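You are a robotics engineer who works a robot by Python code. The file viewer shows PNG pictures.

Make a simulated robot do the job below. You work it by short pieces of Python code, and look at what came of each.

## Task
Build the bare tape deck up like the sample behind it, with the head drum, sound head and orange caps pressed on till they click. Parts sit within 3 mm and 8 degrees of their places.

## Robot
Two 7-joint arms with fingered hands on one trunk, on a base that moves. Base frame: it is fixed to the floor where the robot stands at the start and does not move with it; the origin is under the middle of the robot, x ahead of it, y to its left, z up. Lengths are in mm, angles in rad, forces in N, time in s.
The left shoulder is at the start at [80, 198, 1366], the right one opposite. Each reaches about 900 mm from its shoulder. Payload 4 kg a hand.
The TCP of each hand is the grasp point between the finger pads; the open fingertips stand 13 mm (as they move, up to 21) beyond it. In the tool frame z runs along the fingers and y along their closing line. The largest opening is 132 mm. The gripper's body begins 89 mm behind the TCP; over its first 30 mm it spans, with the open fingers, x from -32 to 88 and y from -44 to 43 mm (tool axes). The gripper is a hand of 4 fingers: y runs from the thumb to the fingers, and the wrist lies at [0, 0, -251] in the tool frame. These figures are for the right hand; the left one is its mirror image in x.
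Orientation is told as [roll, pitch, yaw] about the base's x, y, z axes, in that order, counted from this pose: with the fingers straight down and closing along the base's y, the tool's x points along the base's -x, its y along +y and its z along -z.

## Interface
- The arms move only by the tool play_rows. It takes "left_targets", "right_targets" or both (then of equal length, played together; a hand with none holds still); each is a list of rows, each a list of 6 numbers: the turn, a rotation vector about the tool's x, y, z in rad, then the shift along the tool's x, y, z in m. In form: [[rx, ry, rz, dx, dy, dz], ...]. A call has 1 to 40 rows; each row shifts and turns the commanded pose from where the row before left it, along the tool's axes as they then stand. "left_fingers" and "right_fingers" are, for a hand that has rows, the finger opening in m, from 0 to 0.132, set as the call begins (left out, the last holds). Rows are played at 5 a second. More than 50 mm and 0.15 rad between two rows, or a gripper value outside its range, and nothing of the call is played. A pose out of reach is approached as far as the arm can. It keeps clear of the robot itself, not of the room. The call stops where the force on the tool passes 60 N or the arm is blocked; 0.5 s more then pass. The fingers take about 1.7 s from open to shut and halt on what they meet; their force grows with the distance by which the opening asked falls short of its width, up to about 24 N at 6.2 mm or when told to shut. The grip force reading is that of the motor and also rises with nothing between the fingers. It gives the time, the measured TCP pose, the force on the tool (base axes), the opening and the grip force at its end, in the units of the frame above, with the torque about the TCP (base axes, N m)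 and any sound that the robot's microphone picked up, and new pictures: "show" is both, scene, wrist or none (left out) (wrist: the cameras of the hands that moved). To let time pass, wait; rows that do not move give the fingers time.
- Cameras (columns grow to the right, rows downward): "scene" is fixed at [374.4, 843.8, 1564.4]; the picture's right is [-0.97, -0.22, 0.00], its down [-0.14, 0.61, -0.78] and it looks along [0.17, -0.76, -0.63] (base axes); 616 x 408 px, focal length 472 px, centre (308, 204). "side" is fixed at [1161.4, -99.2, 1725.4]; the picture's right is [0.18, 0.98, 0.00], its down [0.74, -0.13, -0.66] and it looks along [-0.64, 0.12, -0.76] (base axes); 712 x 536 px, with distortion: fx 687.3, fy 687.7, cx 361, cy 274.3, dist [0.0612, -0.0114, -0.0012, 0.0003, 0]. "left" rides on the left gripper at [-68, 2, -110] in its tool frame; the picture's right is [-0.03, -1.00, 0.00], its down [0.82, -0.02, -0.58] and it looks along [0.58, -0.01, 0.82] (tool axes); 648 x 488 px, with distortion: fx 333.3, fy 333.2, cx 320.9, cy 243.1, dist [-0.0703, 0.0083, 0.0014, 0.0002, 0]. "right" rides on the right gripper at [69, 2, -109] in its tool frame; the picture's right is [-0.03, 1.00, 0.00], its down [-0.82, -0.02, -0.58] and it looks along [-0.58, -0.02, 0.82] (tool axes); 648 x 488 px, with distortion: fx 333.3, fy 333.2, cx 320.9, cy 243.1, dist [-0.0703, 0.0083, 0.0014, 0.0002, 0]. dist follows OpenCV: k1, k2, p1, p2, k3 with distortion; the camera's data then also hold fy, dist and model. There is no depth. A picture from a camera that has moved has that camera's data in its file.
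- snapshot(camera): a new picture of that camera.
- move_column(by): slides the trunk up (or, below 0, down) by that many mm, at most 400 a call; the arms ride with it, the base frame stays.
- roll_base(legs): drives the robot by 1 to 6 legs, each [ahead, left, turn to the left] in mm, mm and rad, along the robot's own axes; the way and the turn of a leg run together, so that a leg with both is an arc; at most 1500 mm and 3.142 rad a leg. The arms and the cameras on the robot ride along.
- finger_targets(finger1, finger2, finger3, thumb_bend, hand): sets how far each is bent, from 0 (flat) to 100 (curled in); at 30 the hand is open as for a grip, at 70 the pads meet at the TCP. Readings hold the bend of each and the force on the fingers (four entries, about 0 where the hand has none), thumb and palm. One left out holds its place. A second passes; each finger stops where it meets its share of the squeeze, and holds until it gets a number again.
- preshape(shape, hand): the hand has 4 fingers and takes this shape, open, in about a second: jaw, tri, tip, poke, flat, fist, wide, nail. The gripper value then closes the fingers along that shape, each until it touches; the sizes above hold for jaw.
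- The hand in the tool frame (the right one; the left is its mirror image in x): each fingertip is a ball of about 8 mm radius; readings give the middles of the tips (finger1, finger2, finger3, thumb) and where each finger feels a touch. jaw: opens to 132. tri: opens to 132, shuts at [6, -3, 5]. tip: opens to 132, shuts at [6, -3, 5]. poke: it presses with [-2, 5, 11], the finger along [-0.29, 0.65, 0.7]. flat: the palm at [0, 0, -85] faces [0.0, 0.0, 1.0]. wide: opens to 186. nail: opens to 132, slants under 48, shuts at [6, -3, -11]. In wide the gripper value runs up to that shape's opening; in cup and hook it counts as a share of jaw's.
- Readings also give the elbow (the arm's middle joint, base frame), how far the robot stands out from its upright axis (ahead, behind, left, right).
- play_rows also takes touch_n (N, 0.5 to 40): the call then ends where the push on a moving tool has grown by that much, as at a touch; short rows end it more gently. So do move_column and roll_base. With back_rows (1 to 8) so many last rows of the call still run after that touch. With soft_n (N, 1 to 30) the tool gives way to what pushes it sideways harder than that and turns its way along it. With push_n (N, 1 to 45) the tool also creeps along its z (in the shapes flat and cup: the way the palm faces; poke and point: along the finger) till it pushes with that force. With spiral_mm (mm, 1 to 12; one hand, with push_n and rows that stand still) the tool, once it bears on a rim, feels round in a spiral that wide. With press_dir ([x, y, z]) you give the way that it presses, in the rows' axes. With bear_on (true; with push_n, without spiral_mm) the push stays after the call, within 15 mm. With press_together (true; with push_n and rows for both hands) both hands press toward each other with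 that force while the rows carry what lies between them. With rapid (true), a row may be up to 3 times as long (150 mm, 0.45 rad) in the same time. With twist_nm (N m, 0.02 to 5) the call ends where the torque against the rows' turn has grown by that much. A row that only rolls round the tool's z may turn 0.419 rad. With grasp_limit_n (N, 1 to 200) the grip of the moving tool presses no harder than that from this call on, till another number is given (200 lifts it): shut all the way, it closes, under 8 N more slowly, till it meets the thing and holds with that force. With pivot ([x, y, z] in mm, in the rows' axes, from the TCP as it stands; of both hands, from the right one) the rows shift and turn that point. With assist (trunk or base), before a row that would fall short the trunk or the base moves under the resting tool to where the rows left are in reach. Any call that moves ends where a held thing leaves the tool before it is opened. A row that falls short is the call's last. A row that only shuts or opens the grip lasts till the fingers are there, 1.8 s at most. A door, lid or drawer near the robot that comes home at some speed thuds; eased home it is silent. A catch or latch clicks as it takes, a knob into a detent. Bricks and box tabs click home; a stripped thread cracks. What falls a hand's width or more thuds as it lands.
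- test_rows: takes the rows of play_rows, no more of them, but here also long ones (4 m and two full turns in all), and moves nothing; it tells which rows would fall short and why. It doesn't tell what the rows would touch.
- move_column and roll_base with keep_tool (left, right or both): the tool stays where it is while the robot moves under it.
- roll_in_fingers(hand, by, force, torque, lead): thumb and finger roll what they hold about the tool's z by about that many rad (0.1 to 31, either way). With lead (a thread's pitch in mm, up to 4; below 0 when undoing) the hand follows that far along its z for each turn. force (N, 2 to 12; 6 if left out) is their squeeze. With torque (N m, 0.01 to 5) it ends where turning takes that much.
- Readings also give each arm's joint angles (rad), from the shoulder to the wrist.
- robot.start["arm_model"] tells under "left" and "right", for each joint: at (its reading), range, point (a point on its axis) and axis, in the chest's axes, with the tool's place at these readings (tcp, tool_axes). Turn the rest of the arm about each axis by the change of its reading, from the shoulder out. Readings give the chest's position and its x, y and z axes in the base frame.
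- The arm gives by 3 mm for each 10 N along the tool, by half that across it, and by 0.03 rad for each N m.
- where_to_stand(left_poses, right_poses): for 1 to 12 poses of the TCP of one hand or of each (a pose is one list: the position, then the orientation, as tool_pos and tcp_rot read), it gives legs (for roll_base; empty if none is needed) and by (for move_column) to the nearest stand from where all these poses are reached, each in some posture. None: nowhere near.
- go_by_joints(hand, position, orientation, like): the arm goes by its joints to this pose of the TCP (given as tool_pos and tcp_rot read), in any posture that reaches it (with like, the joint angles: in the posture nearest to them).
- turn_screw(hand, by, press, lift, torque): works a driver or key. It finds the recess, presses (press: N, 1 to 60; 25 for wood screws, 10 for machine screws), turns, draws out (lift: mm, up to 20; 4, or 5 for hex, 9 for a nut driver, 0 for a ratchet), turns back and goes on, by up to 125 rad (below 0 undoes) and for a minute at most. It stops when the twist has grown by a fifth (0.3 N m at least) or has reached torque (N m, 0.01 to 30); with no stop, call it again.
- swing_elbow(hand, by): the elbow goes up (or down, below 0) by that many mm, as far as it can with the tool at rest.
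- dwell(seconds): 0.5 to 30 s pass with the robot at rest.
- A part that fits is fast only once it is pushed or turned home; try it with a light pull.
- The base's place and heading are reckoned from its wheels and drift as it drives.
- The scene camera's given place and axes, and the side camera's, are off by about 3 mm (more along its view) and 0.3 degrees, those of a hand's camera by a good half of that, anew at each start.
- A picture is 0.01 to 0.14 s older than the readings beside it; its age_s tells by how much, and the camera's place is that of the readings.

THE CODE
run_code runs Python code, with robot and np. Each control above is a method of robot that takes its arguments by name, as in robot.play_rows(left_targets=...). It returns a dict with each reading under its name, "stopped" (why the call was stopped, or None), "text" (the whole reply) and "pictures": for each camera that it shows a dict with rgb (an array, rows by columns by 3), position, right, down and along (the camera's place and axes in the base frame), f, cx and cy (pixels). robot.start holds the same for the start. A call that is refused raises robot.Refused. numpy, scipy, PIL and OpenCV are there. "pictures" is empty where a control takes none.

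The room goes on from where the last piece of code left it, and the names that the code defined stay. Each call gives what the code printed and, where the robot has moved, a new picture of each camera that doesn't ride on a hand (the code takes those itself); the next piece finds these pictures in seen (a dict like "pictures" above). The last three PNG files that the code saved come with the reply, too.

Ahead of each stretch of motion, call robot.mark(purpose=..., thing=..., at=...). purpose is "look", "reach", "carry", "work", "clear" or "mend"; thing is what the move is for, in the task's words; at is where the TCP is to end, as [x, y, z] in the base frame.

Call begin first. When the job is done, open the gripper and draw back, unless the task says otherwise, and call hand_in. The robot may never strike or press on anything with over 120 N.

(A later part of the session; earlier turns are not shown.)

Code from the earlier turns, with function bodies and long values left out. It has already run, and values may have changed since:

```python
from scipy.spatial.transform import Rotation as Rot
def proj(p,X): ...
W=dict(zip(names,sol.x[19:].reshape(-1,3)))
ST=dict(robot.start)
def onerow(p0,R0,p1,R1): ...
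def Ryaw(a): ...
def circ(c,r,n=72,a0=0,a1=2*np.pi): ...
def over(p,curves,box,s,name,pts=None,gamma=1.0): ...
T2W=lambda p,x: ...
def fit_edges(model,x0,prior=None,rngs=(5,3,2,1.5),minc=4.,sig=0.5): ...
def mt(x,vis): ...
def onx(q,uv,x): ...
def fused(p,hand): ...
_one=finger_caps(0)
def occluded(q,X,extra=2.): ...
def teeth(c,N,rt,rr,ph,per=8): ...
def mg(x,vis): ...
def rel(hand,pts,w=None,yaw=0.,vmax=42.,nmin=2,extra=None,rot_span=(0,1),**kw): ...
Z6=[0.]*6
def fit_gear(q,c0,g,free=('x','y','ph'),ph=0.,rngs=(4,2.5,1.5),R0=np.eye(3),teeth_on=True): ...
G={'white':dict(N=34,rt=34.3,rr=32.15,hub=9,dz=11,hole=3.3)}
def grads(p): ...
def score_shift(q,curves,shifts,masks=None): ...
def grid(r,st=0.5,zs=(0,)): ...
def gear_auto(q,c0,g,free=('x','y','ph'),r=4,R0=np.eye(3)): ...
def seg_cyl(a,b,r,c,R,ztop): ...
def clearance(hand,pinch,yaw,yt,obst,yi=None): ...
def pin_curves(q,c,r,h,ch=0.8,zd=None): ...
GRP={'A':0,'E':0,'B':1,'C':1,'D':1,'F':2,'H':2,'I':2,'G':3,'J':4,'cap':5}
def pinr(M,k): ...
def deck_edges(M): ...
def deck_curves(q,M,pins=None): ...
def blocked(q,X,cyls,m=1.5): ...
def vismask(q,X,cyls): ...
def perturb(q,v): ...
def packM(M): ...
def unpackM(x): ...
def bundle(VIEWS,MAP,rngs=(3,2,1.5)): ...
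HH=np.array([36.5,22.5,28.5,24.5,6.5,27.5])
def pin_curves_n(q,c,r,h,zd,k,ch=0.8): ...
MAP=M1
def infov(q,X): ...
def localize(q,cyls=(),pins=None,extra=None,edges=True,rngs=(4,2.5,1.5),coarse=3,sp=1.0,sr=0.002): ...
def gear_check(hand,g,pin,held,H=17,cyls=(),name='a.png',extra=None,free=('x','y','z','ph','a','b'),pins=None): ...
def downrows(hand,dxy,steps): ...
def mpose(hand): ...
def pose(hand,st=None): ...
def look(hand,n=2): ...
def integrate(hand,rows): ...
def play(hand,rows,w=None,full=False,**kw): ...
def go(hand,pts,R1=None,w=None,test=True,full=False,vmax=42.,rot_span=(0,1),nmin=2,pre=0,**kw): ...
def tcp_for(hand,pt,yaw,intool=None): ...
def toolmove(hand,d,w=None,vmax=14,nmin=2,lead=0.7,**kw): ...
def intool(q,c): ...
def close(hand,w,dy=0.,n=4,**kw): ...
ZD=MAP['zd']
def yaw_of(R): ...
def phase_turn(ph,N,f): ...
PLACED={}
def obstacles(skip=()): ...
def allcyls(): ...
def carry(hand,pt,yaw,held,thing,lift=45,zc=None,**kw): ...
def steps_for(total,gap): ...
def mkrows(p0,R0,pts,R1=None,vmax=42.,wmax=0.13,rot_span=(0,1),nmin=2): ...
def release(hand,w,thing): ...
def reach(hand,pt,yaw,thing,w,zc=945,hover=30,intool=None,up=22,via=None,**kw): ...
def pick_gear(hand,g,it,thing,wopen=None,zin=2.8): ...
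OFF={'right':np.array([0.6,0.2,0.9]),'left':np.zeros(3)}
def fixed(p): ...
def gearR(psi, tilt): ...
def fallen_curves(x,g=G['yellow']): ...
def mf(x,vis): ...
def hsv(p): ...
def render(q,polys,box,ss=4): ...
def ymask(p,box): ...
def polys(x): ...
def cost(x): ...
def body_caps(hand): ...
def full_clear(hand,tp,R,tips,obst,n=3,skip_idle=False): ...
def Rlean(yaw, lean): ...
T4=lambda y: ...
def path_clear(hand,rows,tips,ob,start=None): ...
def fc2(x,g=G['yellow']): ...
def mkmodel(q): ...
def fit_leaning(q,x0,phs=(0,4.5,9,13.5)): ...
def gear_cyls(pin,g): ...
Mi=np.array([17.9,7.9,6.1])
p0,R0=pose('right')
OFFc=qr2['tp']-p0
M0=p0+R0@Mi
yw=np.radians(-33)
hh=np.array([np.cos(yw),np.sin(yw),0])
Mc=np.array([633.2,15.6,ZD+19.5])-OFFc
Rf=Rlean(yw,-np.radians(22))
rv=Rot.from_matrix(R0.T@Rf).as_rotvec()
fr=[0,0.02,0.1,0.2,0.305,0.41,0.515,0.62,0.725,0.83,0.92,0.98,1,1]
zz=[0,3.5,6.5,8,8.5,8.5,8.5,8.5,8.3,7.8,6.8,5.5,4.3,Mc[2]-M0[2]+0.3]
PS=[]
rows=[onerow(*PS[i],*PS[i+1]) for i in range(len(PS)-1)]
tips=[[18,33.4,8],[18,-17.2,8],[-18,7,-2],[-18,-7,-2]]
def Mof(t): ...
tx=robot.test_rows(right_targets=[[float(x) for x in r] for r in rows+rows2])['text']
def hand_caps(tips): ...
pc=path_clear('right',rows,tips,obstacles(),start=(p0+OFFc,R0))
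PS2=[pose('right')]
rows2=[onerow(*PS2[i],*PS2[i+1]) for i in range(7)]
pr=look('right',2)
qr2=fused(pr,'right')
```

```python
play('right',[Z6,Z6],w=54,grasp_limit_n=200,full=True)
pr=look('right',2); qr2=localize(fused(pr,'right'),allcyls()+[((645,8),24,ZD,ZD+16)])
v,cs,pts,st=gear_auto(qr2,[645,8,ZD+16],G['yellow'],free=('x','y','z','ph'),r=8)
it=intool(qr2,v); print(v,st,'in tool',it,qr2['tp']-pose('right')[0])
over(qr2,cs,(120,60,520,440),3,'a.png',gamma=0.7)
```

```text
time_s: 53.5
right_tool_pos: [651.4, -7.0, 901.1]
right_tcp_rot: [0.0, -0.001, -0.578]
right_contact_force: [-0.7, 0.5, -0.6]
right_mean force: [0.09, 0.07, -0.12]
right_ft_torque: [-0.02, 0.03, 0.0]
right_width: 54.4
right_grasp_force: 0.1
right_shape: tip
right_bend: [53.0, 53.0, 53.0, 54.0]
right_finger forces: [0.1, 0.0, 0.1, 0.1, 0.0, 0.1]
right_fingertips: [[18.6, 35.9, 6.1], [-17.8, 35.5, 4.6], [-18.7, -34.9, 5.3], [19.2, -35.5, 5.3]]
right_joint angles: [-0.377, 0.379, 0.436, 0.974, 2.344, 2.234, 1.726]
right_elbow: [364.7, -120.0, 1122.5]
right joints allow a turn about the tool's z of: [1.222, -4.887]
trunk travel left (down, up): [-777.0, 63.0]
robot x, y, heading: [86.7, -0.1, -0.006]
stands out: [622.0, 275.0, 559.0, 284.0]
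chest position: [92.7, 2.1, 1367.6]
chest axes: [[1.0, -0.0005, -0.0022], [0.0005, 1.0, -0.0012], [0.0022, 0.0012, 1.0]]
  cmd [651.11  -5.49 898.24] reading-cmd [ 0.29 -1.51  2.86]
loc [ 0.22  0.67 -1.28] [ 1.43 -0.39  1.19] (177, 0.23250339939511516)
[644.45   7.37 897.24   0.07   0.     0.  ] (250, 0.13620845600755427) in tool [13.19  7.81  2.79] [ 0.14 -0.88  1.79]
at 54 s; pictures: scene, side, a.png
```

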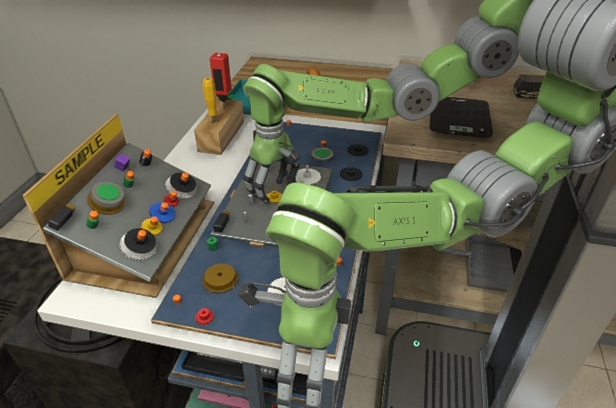

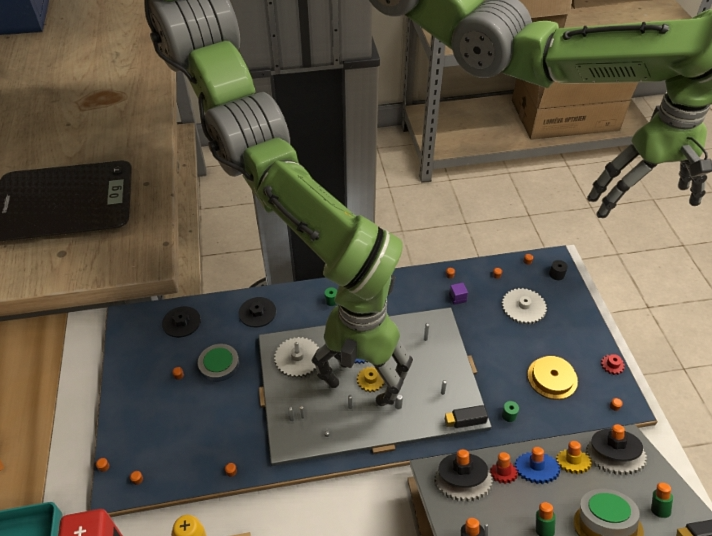

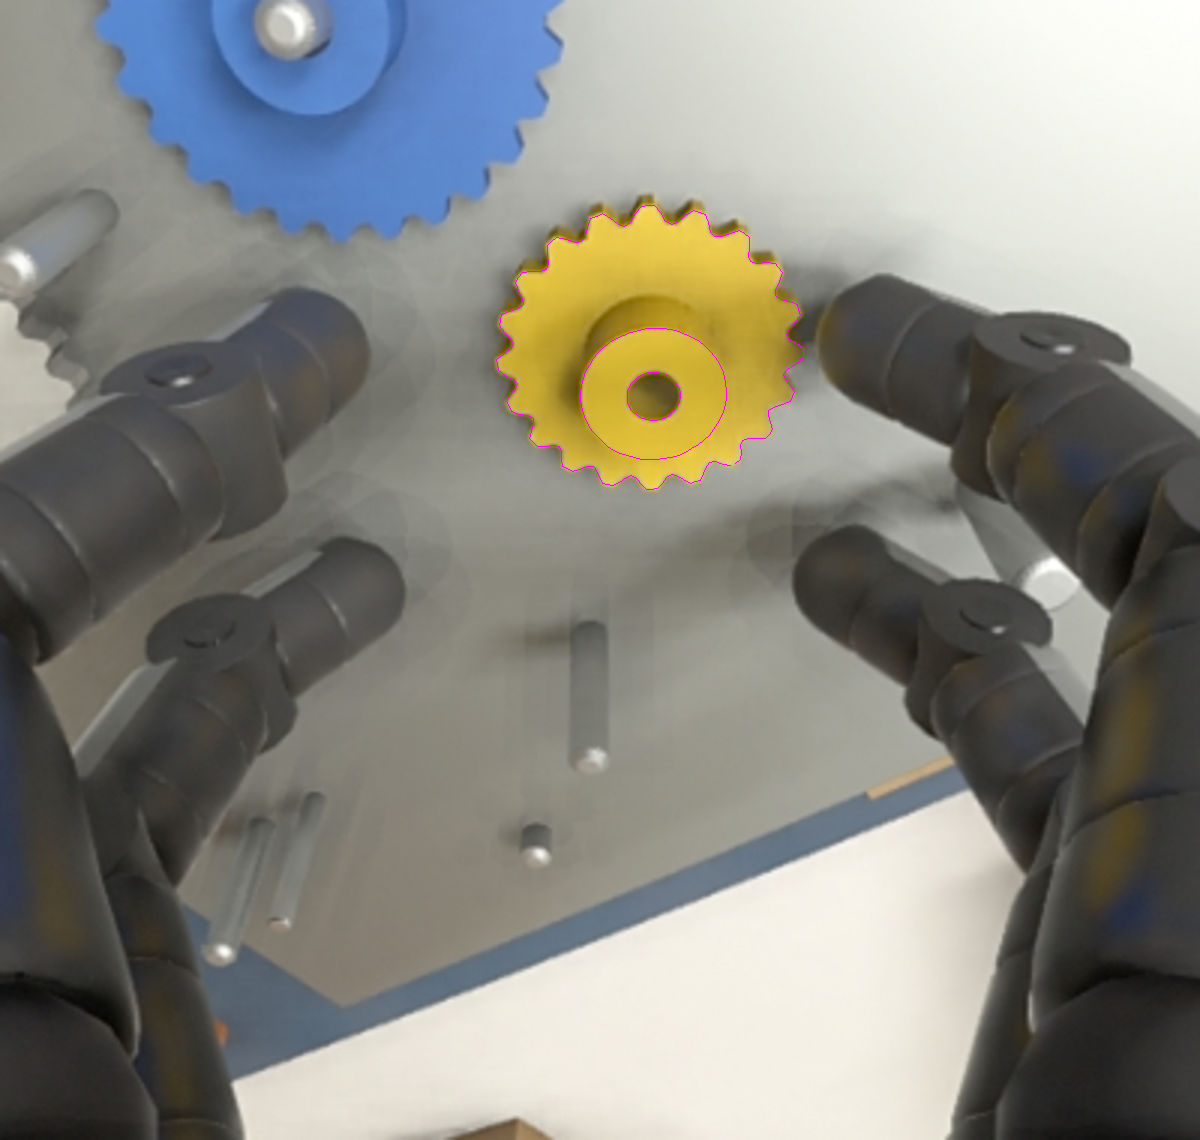

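```python
p0,R0=pose('right'); d=it-[18,0,4.0]
print(full_clear('right',qr2['tp']+R0@d,R0,T4(29),obstacles(),4))
robot.mark(purpose='mend',thing='yellow gear',at=list(p0+R0@d))
toolmove('right',d,w=42,vmax=4)
def gear_look(hand,g,it0,r=3,free=('x','y','z','ph')):
    q=fused(look(hand),hand)
    v,cs,pts,st=gear_auto(q,T2W(q,it0),g,free=free,r=r)
    it=intool(q,v); print(st,'in tool',it,'ph,tilt',v[3:]*57.3)
    over(q,cs,(120,30,520,330),3.5,'a.png',gamma=0.8)
    return q,v,it
q,v,it=gear_look('right',G['yellow'],[18,0,4])
```

```text
[(3.6, 'G'), (7.2, 'deck level'), (12.4, 'gC0'), (13.4, 'H')]
right pos [659.7, -3.1, 901.7] rot [0.0, -0.001, -0.578] F [0.4, -0.1, 0.5] w 40.5 gf 0.0 stopped: None
  >> right joints allow a turn about the tool's z of: [1.222, -4.887]
  cmd [659.39  -1.56 899.45] reading-cmd [ 0.31 -1.54  2.25]
(246, 0.14761459487524864) in tool [17.84  0.36  3.58] ph,tilt [3.66 0.   0.  ]
at 55 s; pictures: scene, side, a.png
```

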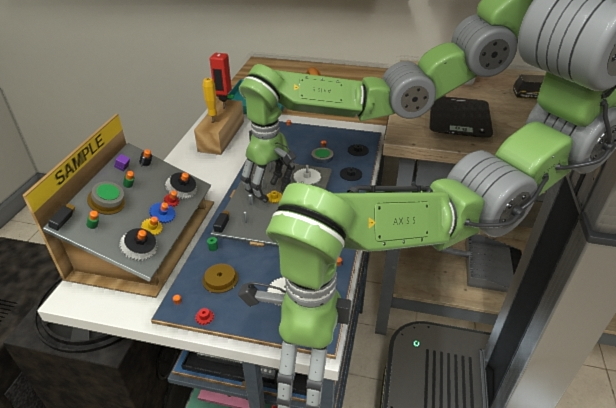

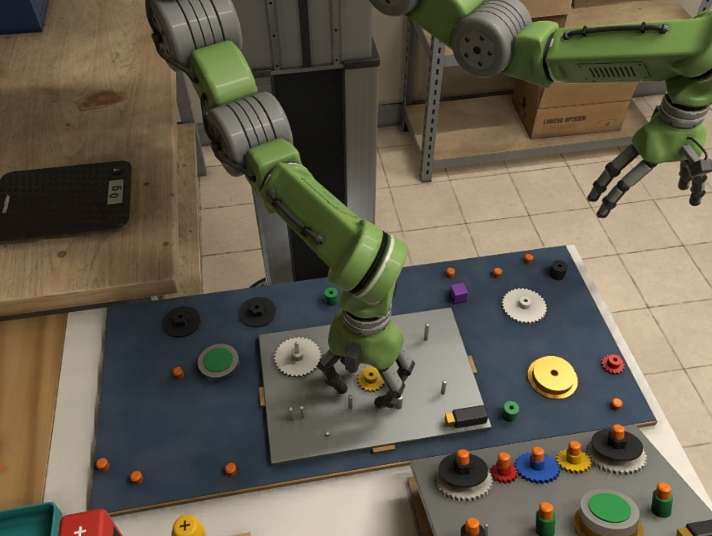

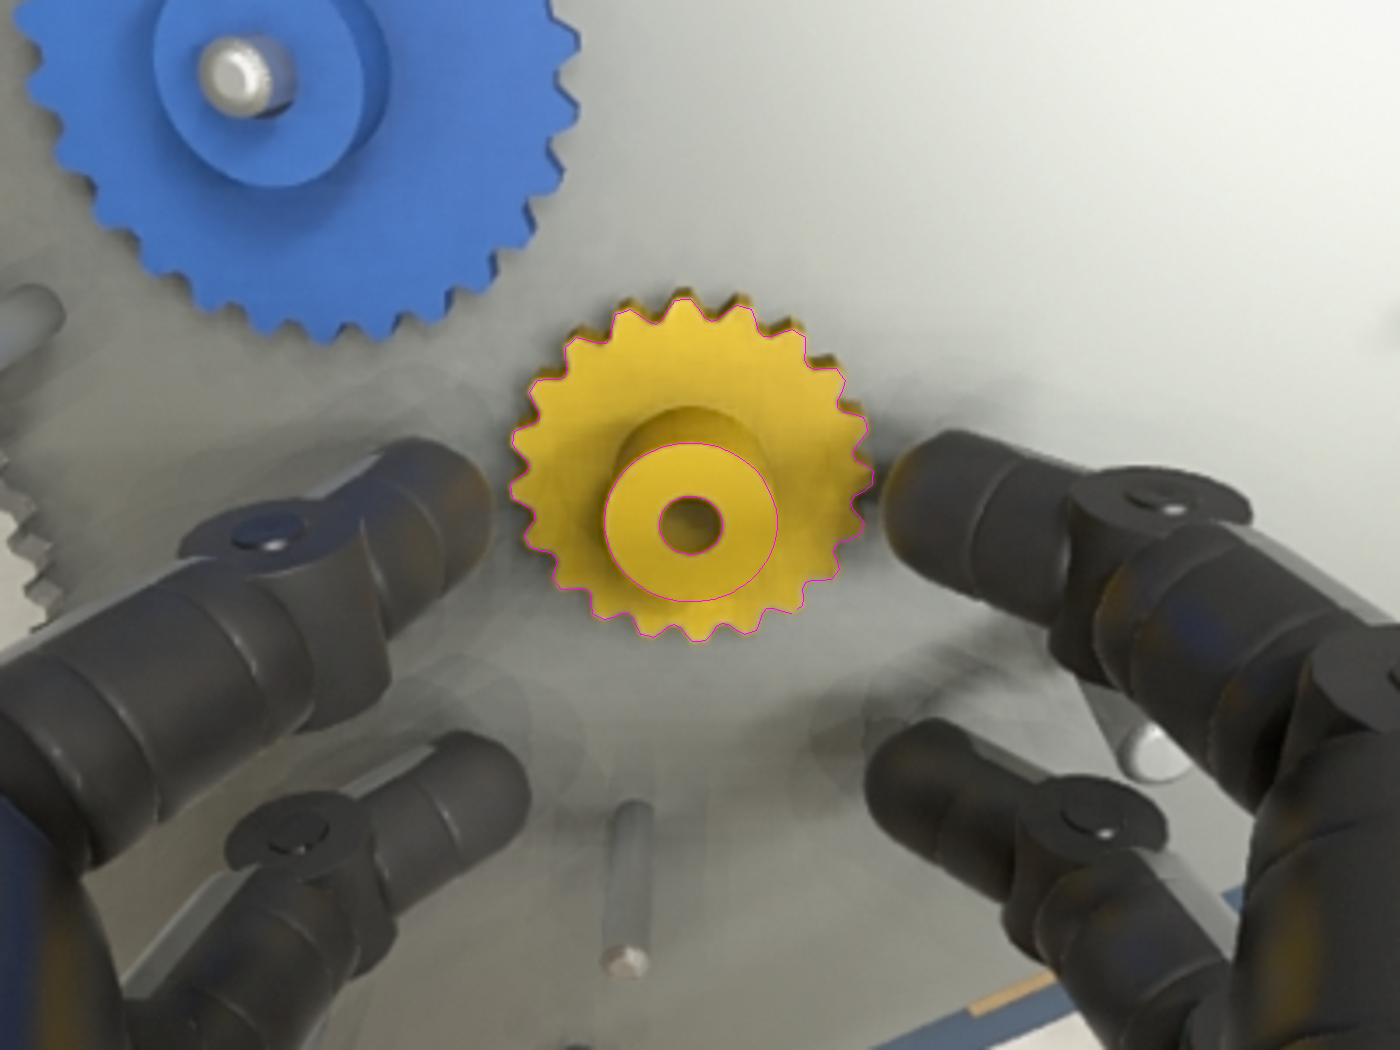

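```python
play('right',[Z6,[0,0,0,0,0,0.0005],[0,0,0,0,0,0.0005]],w=20)
print(ST['right_fingertips'],ST['right_finger forces'])
q,v,it=gear_look('right',G['yellow'],[18,0,3])
if abs(ST['right_fingertips'][0][1])<18.8 and ST['right_finger forces'][0]<3:
    close('right',10,n=3)
    q,v,it=gear_look('right',G['yellow'],[18,0,2.5],free=('x','y','z','ph','a','b'))
```

```text
right pos [659.1, -2.3, 902.2] rot [0.001, 0.0, -0.575] F [-0.8, -1.1, 0.6] w 19.7 gf 0.0 stopped: None
  >> right joints allow a turn about the tool's z of: [1.222, -4.887]
  cmd [659.39  -1.56 898.45] reading-cmd [-0.29 -0.74  3.75]
[[18.2, 17.1, 5.1], [-18.6, 18.0, 4.5], [-18.7, -18.5, 4.6], [18.0, -17.5, 5.6]] [0.9, 0.0, 0.0, 0.0, 0.0, 0.0]
(182, 0.15107821231827606) in tool [18.07 -1.    3.53] ph,tilt [4. 0. 0.]
right pos [659.1, -2.4, 901.5] rot [0.002, 0.001, -0.578] F [0.3, -0.7, 0.3] w 13.9 gf 16.5 stopped: None
  >> right joints allow a turn about the tool's z of: [1.222, -4.887]
  cmd [659.39  -1.56 898.45] reading-cmd [-0.29 -0.84  3.05]
  tips [[17.5, 13.9, 3.8], [-18.2, 5.2, 1.0], [-17.3, -5.9, 1.5], [19.5, -13.2, 3.9]] forces [13.1, 0.1, 0.0, 0.0, 13.6, 0.0] touch [[19.4, 9.2, 5.3], None, None, [17.7, -8.1, 5.1]]
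(153, 0.16775004655575018) in tool [18.11  0.44  2.52] ph,tilt [ 4.17 -0.31  0.47]
at 57 s; pictures: scene, side, a.png
```

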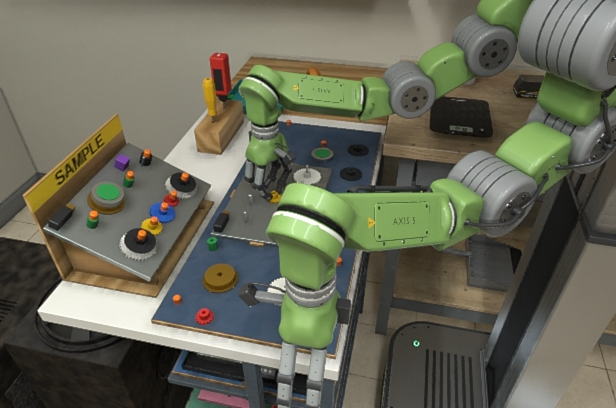

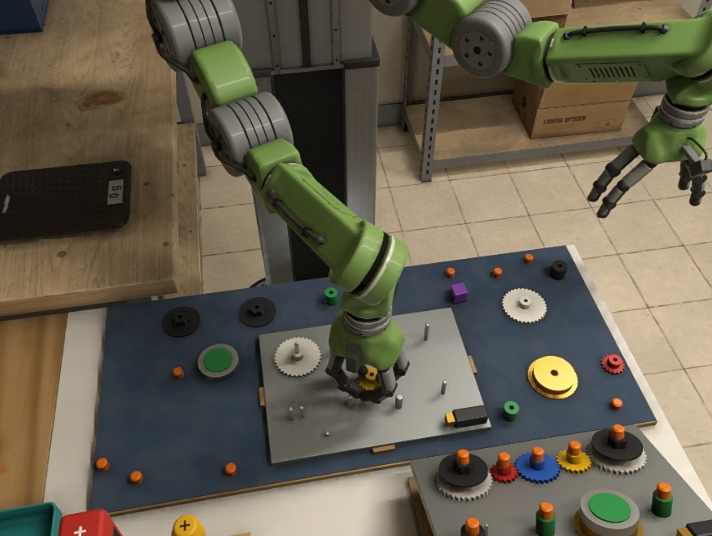

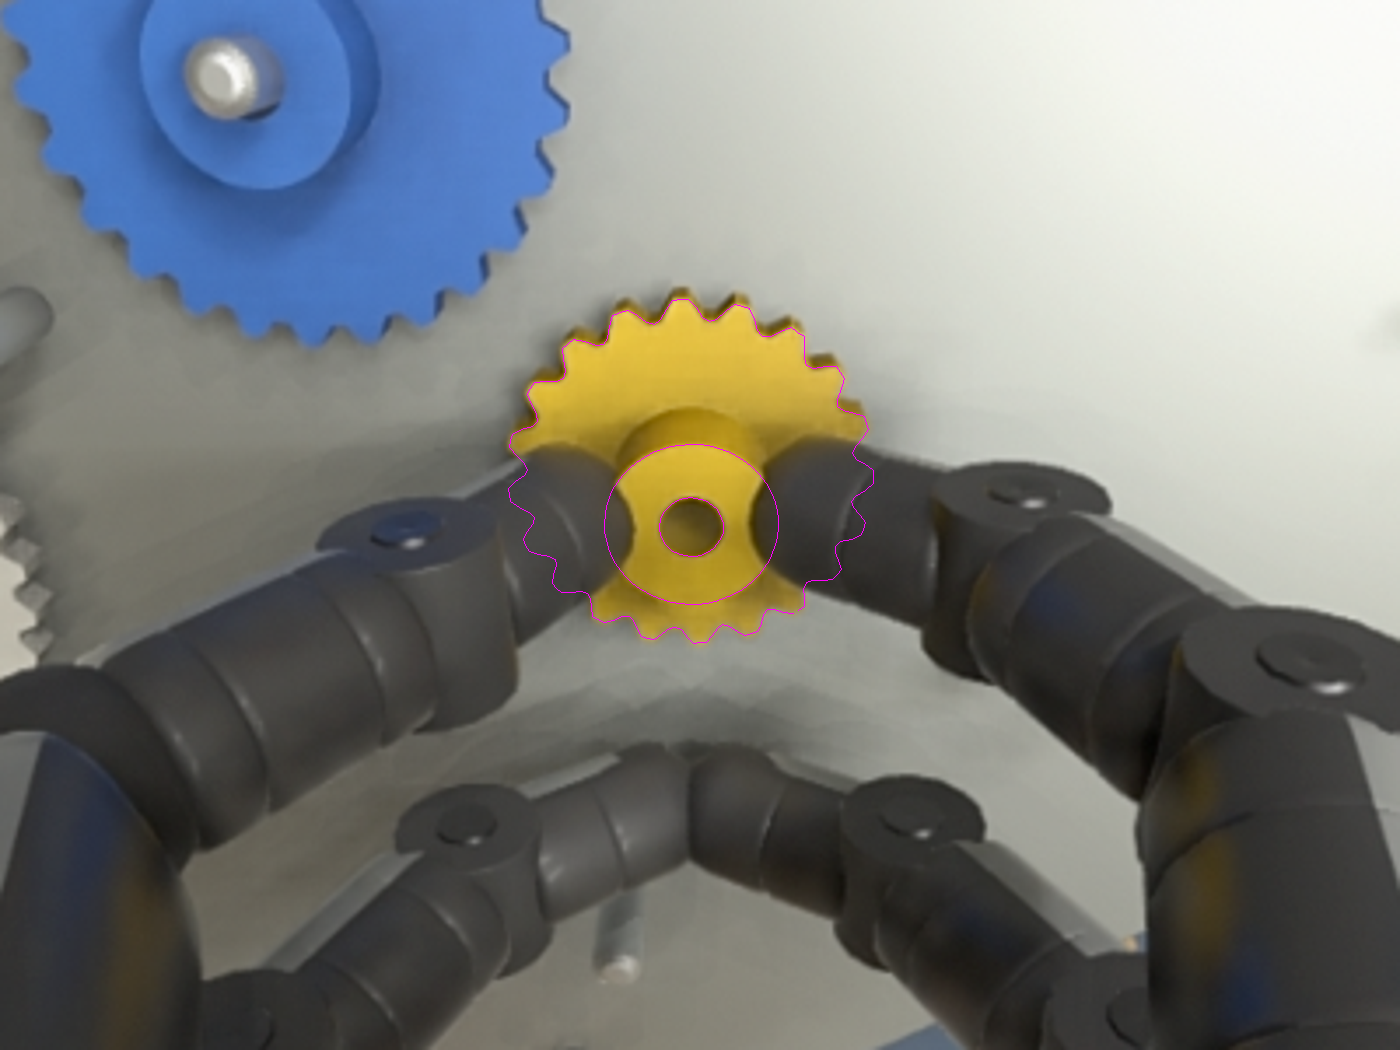

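```python
held=it.copy(); y0=yaw_of(pose('right')[1]); dy=phase_turn(v[3],20,(0.5-0.29)%1)
if dy<0: dy+=np.radians(18)
yaw=y0+dy; print(np.degrees(yaw),clearance('right',[*MAP['xy']['D'],ZD+15],yaw,21,obstacles(['D'])))
OFF['right']=np.array([0.2,-0.4,1.6])
carry('right',np.r_[MAP['xy']['D'],ZD+23.2+6+16]-OFF['right'],yaw,held,'yellow gear',zc=934,vmax=22)
def gear_check(hand,g,pin,held,H=16,cyls=None,name='a.png',extra=None,free=('x','y','z','ph','a','b'),pins=None):
    cyls=allcyls() if cyls is None else cyls
    pa=look(hand,2); qa=fused(pa,hand); c=T2W(qa,held)
    ql=localize(qa,[(c,g['rt']+1,c[2]-H,c[2]-g['dz']),(c,g['hub'],c[2]-g['dz'],c[2])]+list(cyls),extra=extra,pins=pins)
    v,cs,pts,st=gear_auto(ql,T2W(ql,held),g,free=free,r=1.5)
    bot=v[:3]+Rot.from_rotvec([v[4],v[5],0]).apply([0,0,-H])
    print('part',v[:3],'ph,tilt deg',v[3:]*57.3,st,'in tool',intool(ql,v),'tool-cmd',ql['tp']-pose(hand)[0],'f',((np.pi/2-v[3])*g['N']/2/np.pi)%1)
    print('pin - bore(bottom)',MAP['xy'][pin]-bot[:2],'(top)',MAP['xy'][pin]-v[:2],'gap to pin top',bot[2]-MAP['zd']-HH[GRP[pin]],'to deck',bot[2]-MAP['zd'])
    over(ql,ql['cs']+cs,(0,0,648,400),2.2,name,pts=np.vstack([ql['pts'],pts]))
    return ql,v,bot
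ql,v,bot=gear_check('right',G['yellow'],'D',held)
```

```text
-22.951367678611973 [(np.float64(1.7), 'gC0'), (np.float64(7.3), 'gC1')]
right pos [606.0, 39.0, 929.0] rot [-0.006, 0.002, -0.4] F [-0.3, 0.4, -0.2] w 11.6 gf 7.4 stopped: None
  >> right joints allow a turn about the tool's z of: [1.571, -4.887]
  cmd [604.75  40.69 926.65] reading-cmd [ 1.25 -1.69  2.35]
loc [-0.99  0.28 -1.26] [3.36 3.39 4.5 ] (152, 0.21345653358401712)
part [588.12  46.59 924.92] ph,tilt deg [14.55  1.03  0.16] (165, 0.15077978895890673) in tool [18.15 -0.01  3.19] tool-cmd [ 0.15 -1.09  1.34] f 0.19170355911986103
pin - bore(bottom) [0.36 0.88] (top) [0.32 1.17] gap to pin top 5.1840997457521105 to deck 28.38409974575211
at 59 s; pictures: scene, side, a.png
```

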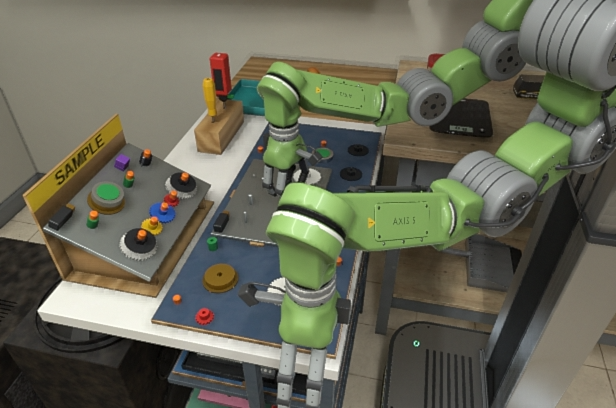

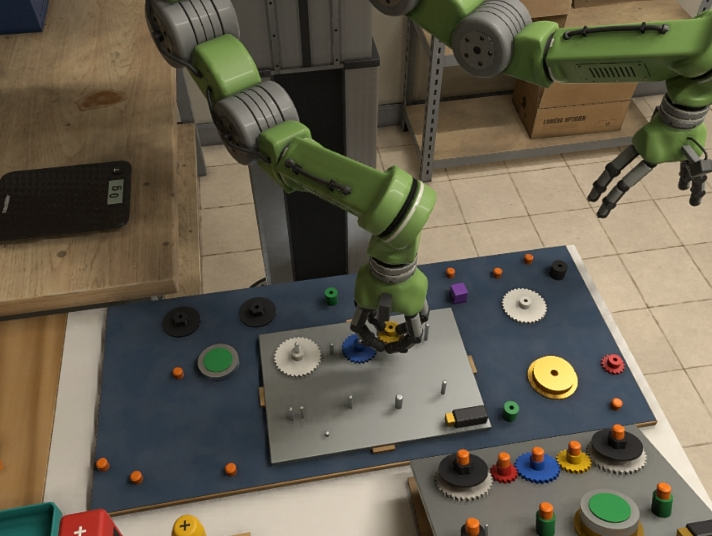

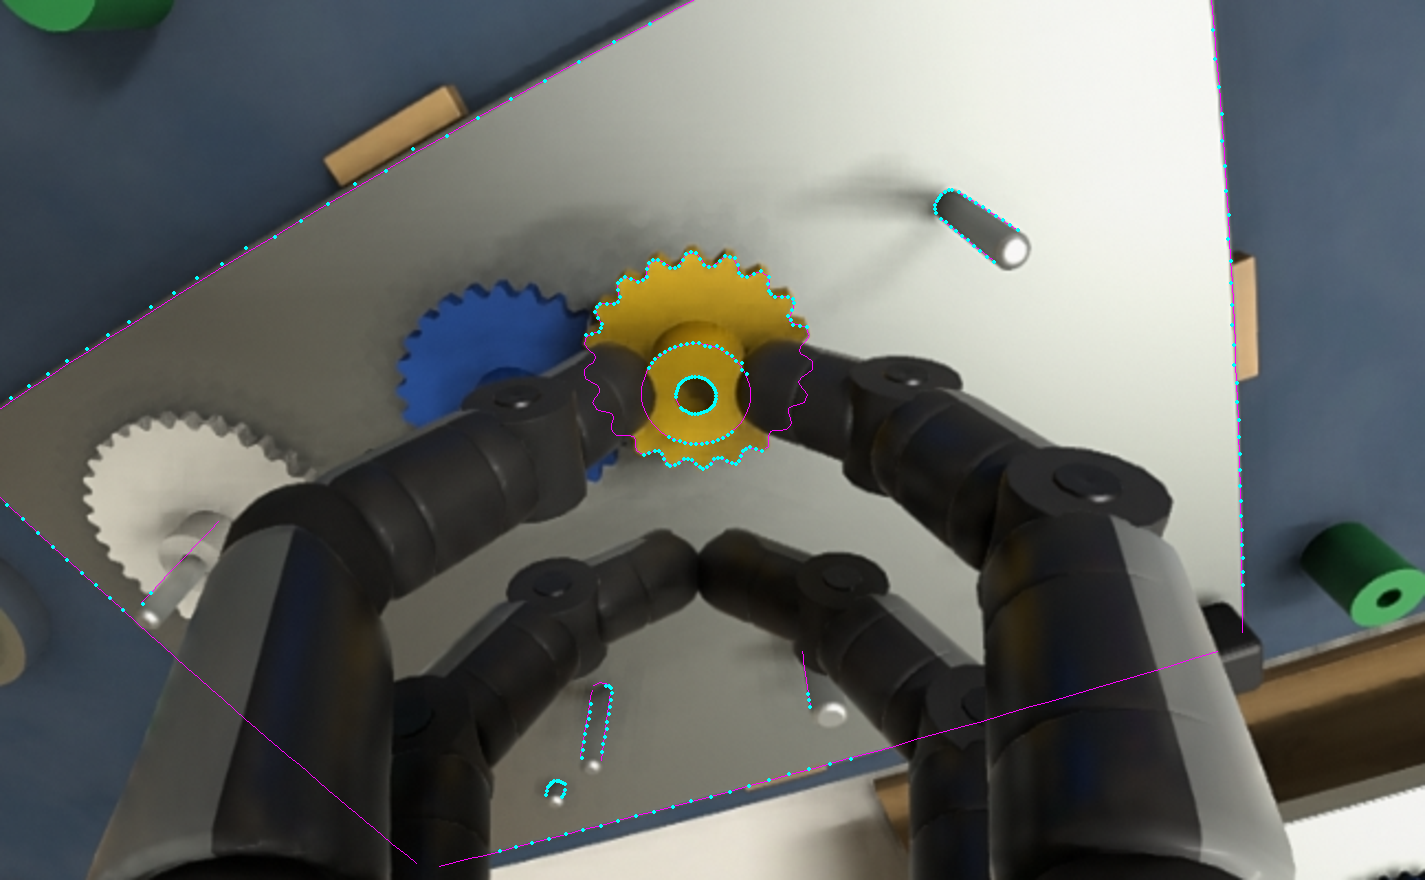

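```python
print(ST['right_fingertips'],ST['right_finger forces'],ST.get('right_touch'))
e=MAP['xy']['D']-(bot[:2]+v[:2])/2
robot.mark(purpose='carry',thing='yellow gear',at=list(pose('right')[0]+[e[0],e[1],-28.4]))
play('right',downrows('right',e*0.9,steps_for(bot[2]-ZD-0.3,bot[2]-ZD-23.2)),touch_n=4)
print(ST['right_fingertips'],ST['right_finger forces'])
ql,v,bot=gear_check('right',G['yellow'],'D',[18.15,0,3.2])
```

```text
[[17.3, 14.1, 5.6], [-18.1, 5.7, 2.6], [-18.8, -8.4, 2.0], [18.0, -13.1, 5.0]] [5.5, 0.1, 0.1, 0.0, 5.5, 0.0] [[19.0, 7.6, 5.5], None, None, [18.1, -7.5, 4.5]]
right pos [605.0, 38.8, 900.9] rot [0.0, -0.001, -0.399] F [0.3, -0.8, 2.0] w 11.5 gf 5.9 stopped: None
  >> right joints allow a turn about the tool's z of: [1.396, -4.887]
  cmd [605.05  41.62 898.57] reading-cmd [-0.05 -2.82  2.33]
[[17.3, 14.1, 5.6], [-18.1, 5.7, 2.6], [-18.0, -7.2, 2.9], [18.0, -13.1, 5.0]] [6.5, 0.0, 0.1, 0.0, 7.5, 0.0]
loc [0.18 1.01 0.14] [1.73 3.07 1.77] (174, 0.23898536995579028)
part [588.42  47.41 897.82] ph,tilt deg [14.6   0.15  0.26] (161, 0.1983255577371149) in tool [18.18  0.12  3.25] tool-cmd [ 0.09 -1.36  2.46] f 0.1889265435418679
pin - bore(bottom) [0.1  0.31] (top) [0.02 0.35] gap to pin top -21.910673220997136 to deck 1.289326779002863
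at 62 s; pictures: scene, side, a.png
```

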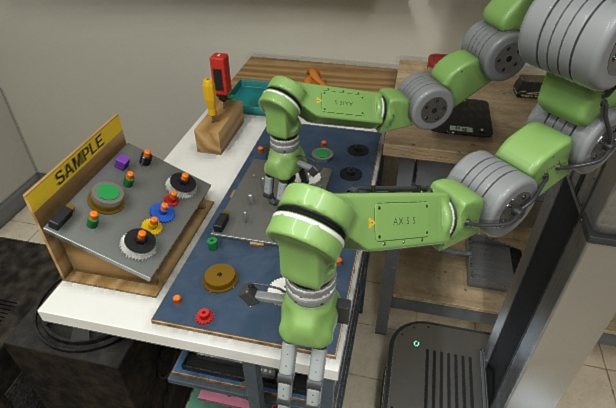

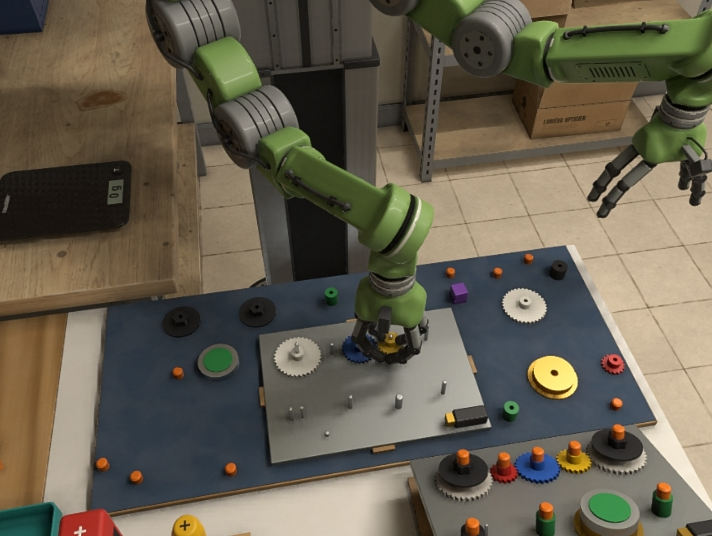

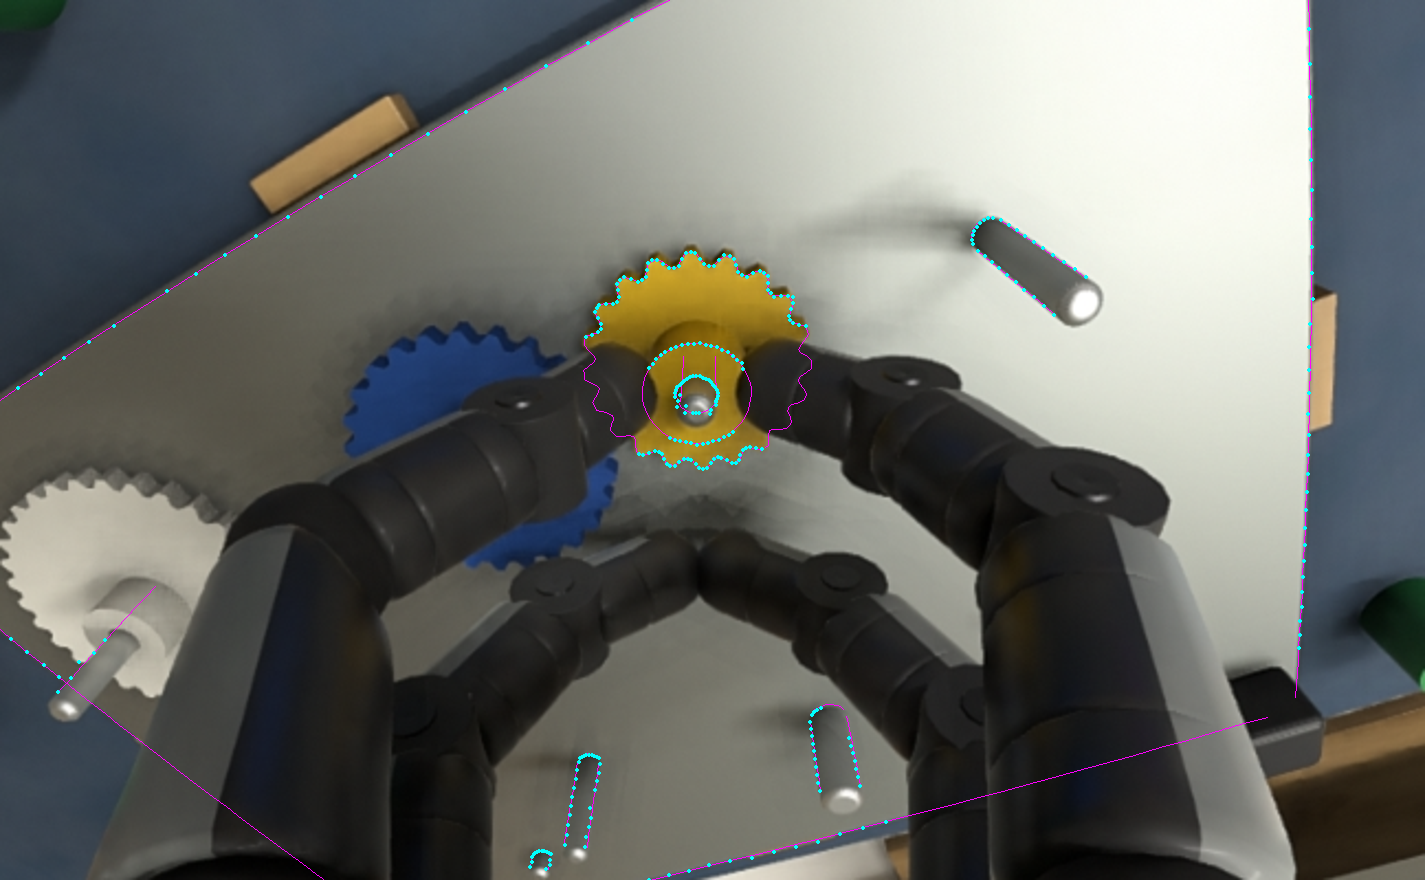

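```python
FD=0.19; PLACED['gD']=gear_cyls('D',G['yellow'])
OFF['right']=np.array([0.2,-1.0,1.8])
release('right',26,'yellow gear')
SH=np.array([0.9,1.3,-1.7])
reach('right',W['green1']+SH-OFF['right'],np.radians(-12),'green roller',33,zc=938,hover=24,intool=[18,0,0],vmax=34)
def cyl_curves(q,c,R,r,h,hole=None,ch=0.,rbot=None):
    """c: top centre, R: the part's axes; returns curves and their names"""
    cam=(q['position']-c)@R; D=np.hypot(cam[0],cam[1]); a=np.arctan2(cam[1],cam[0]); b=np.arccos(min(r/D,1)); out=[]
    if ch==0: out.append(circ([0,0,0],r,60))
    else: out.append(circ([0,0,-ch*0.55],r-ch*0.12,36,a+np.pi-1.55,a+np.pi+1.55))
    if hole: out.append(circ([0,0,0],hole,36))
    for s in (1,-1): out.append(r*np.array([np.cos(a+s*b),np.sin(a+s*b),0])+np.outer(np.linspace(-ch-0.7,-h+0.7,max(6,int(h*0.7))),[0,0,1]))
    out.append(circ([0,0,-h],r if rbot is None else rbot,28,a-b+0.1,a+b-0.1))
    return [X@R.T+c for X in out]
def fit_cyl(q,c0,g,free=('x','y','z'),r=4,rngs=(2.5,2,1.5),minc=2.0,occ=1.0,cyls=(),tilt0=(0,0)):
    keys=['x','y','z','a','b','r','h','hole']; c0=np.array(c0,float)
    def curves(v): return cyl_curves(q,v[:3],Rot.from_rotvec([v[3],v[4],0]).as_matrix(),v[5],v[6],v[7] if g.get('hole') else None,g.get('ch',0))
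    v0=np.array([*c0,*tilt0,g['r'],g['h'],g.get('hole') or 0]); n_h=g['h']
    def cur(v):
        cs=curves(v); return [X if len(X)==len(Y) else np.linspace(X[0],X[-1],len(Y)) for X,Y in zip(cs,cs0)]
    cs0=curves(v0)
    if r:
        sh=grid(r); v0[:3]+=sh[score_shift(q,cs0,sh).argmax()]
    idx=[keys.index(k) for k in free]
    def m(x,vis):
        v=v0.copy(); v[idx]=x
        return [(q,proj(q,X),(~occluded(q,X,occ)&~blocked(q,X,cyls)) if vis else None) for X in cur(v)]
    x,pts,st=fit_edges(m,v0[idx],rngs=rngs,minc=minc)
    v=v0.copy(); v[idx]=x
    return v,cur(v),np.vstack([a[1] for a in pts]),st
qa=fused(look('right',3),'right'); qa=localize(qa,allcyls())
G['green']=dict(r=10.5,h=23,hole=3.3)
ZM=ZD-10
for zt in (ZM+22,ZM+23,ZM+24):
    v,cs,pts,st=fit_cyl(qa,[*(W['green1']+SH)[:2],zt],G['green'],free=('x','y','r','h','hole')); print(v,st,intool(qa,v))
print(qa['tp']-pose('right')[0])
over(qa,cs+qa['cs'],(120,0,520,400),3.2,'a.png',pts=pts)
```

```text
right pos [604.9, 39.0, 900.8] rot [0.0, -0.001, -0.399] F [0.5, 0.3, 1.9] w 25.6 gf 0.1 stopped: None
  >> right joints allow a turn about the tool's z of: [1.396, -4.887]
  cmd [605.05  41.62 898.57] reading-cmd [-0.15 -2.62  2.23]
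right pos [502.2, -31.0, 917.7] rot [-0.006, 0.0, -0.212] F [-0.4, 0.3, 0.1] w 32.6 gf 0.1 stopped: None
  >> right joints allow a turn about the tool's z of: [1.92, -4.538]
  cmd [500.75 -28.31 915.65] reading-cmd [ 1.45 -2.69  2.05]
loc [-0.39  1.17  0.88] [ 0.81  8.87 -0.62] (220, 0.21666553799329957)
[483.77 -25.78 892.53   0.     0.    10.21  22.99   3.38] (153, 0.07212588428396821) [18.06  0.48 26.45]
[483.42 -25.68 893.53   0.     0.    10.14  22.82   3.36] (153, 0.07203273266158426) [18.43  0.5  25.45]
[483.07 -25.58 894.53   0.     0.    10.06  22.66   3.33] (153, 0.07200286825091284) [18.81  0.52 24.46]
[ 0.84 -1.61  3.17]
at 66 s; pictures: scene, side, a.png
```

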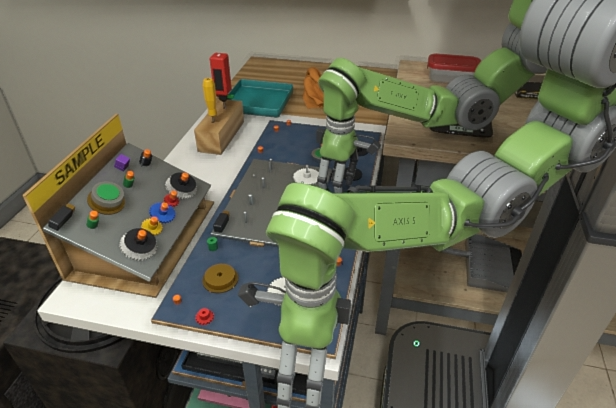

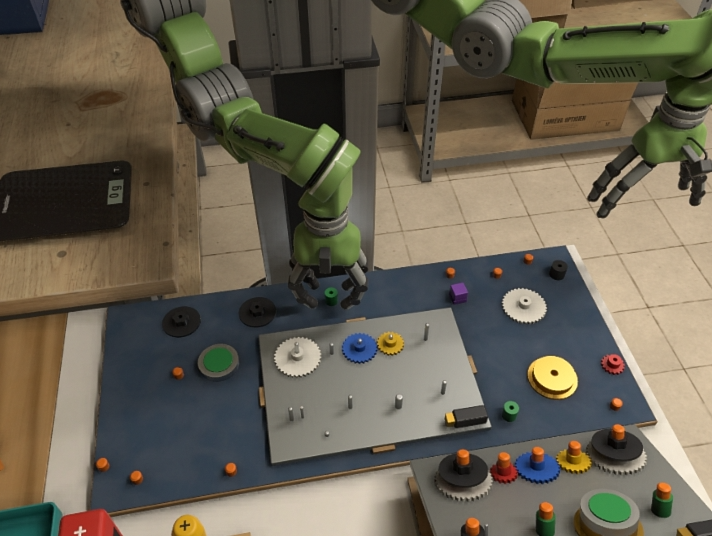

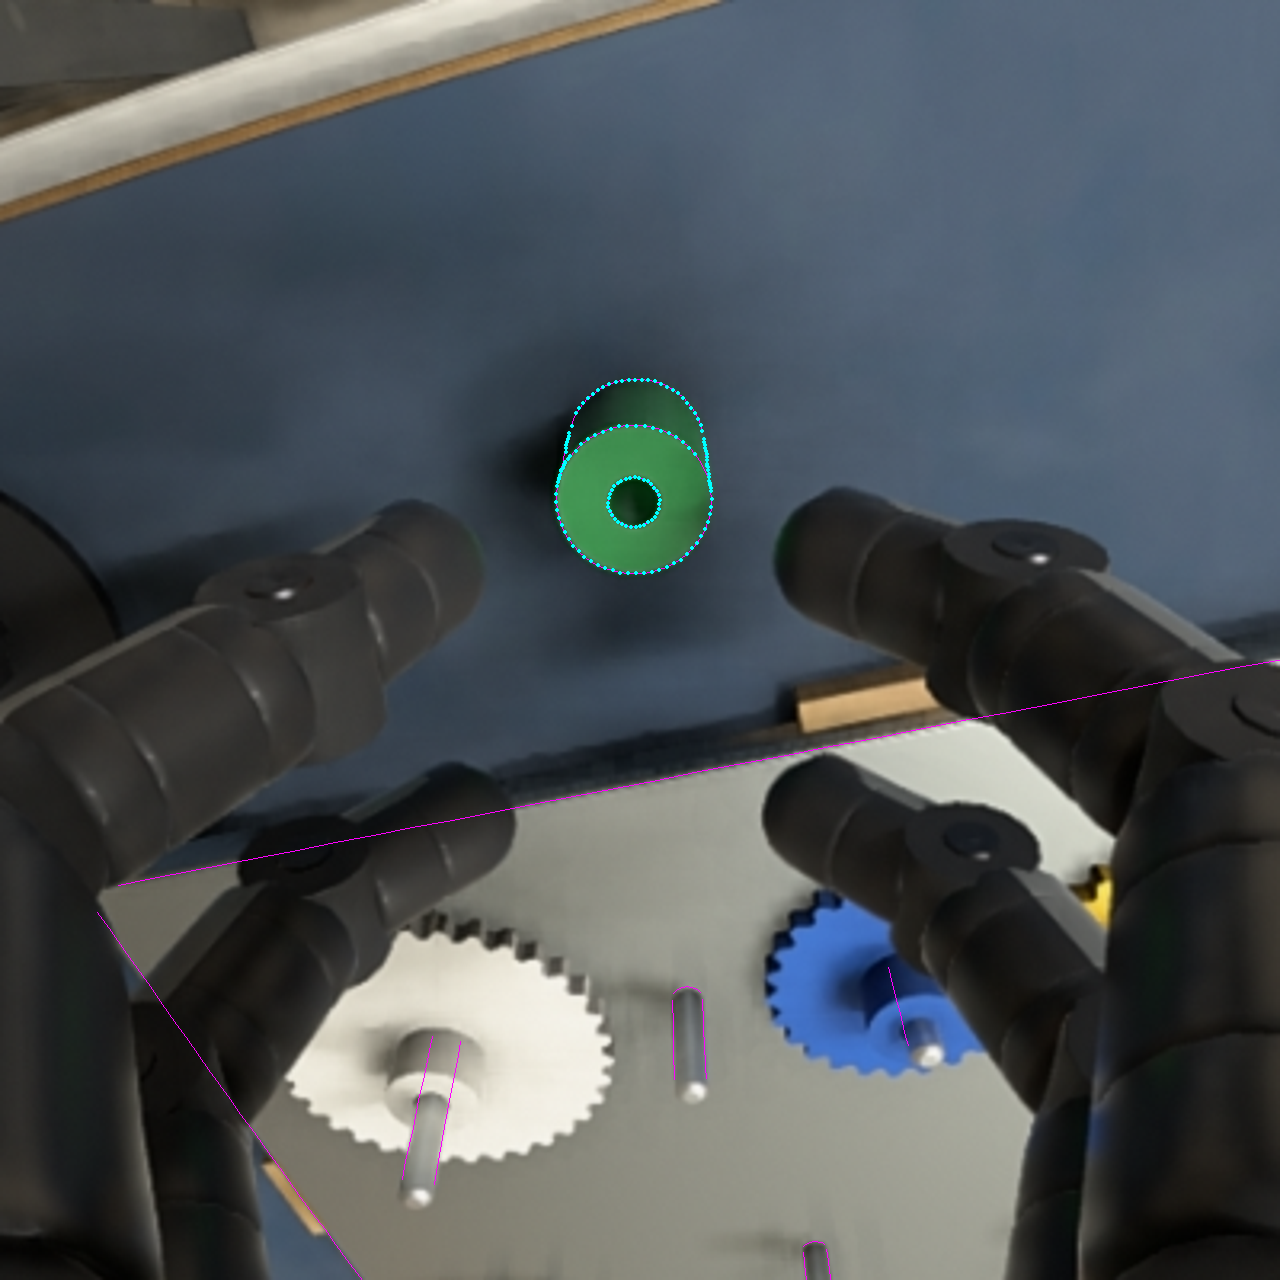

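```python
G['green']=dict(r=10.0,h=22.3,hole=3.3)
def cyl_look(hand,g,it0,r=3,free=('x','y','z'),name='a.png',**kw):
    q=fused(look(hand),hand)
    v,cs,pts,st=fit_cyl(q,T2W(q,it0),g,free=free,r=r,**kw)
    it=intool(q,v); print(st,'in tool',it,'tilt',v[3:5]*57.3,'r,h,hole',v[5:])
    over(q,cs,(200,80,440,260),5,name,gamma=0.8,pts=pts)
    return q,v,it
d=np.array([18.9,0.5,24.0])-[18,0,-0.5]
robot.mark(purpose='reach',thing='green roller',at=list(pose('right')[0]+pose('right')[1]@d))
toolmove('right',d)
q,v,it=cyl_look('right',G['green'],[18,0,-0.5])
if abs(it[0]-18)<1.3 and abs(it[1])<2.2:
    close('right',0,dy=it[1] if abs(it[1])>0.8 else 0,n=3,grasp_limit_n=16)
    q,v,it=cyl_look('right',G['green'],[18,0,-1],free=('x','y','z','a','b'))
```

```text
right pos [502.2, -28.3, 893.7] rot [-0.007, 0.003, -0.212] F [0.7, -0.3, 0.4] w 32.6 gf 0.1 stopped: None
  >> right joints allow a turn about the tool's z of: [1.92, -4.538]
  cmd [499.98 -27.64 891.15] reading-cmd [ 2.22 -0.66  2.55]
(154, 0.0854531049019713) in tool [18.41 -0.69 -1.11] tilt [0. 0.] r,h,hole [10.  22.3  3.3]
right pos [501.8, -28.4, 893.8] rot [-0.006, 0.0, -0.212] F [0.4, 0.5, 0.6] w 9.4 gf 15.8 stopped: None
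  >> right joints allow a turn about the tool's z of: [1.92, -4.538]
  cmd [499.98 -27.64 891.15] reading-cmd [ 1.82 -0.76  2.65]
  tips [[17.9, 14.7, 5.5], [-17.8, 5.2, 4.8], [-18.3, -6.6, 5.9], [17.7, -15.4, 5.5]] forces [7.0, 0.0, 0.1, 0.0, 7.1, 0.1] touch [[18.9, 9.2, 5.6], None, None, [17.8, -9.3, 5.0]]
(128, 0.07677520384256292) in tool [18.2  -0.2  -1.53] tilt [ 0.72 -0.42] r,h,hole [10.  22.3  3.3]
at 68 s; pictures: scene, side, a.png
```

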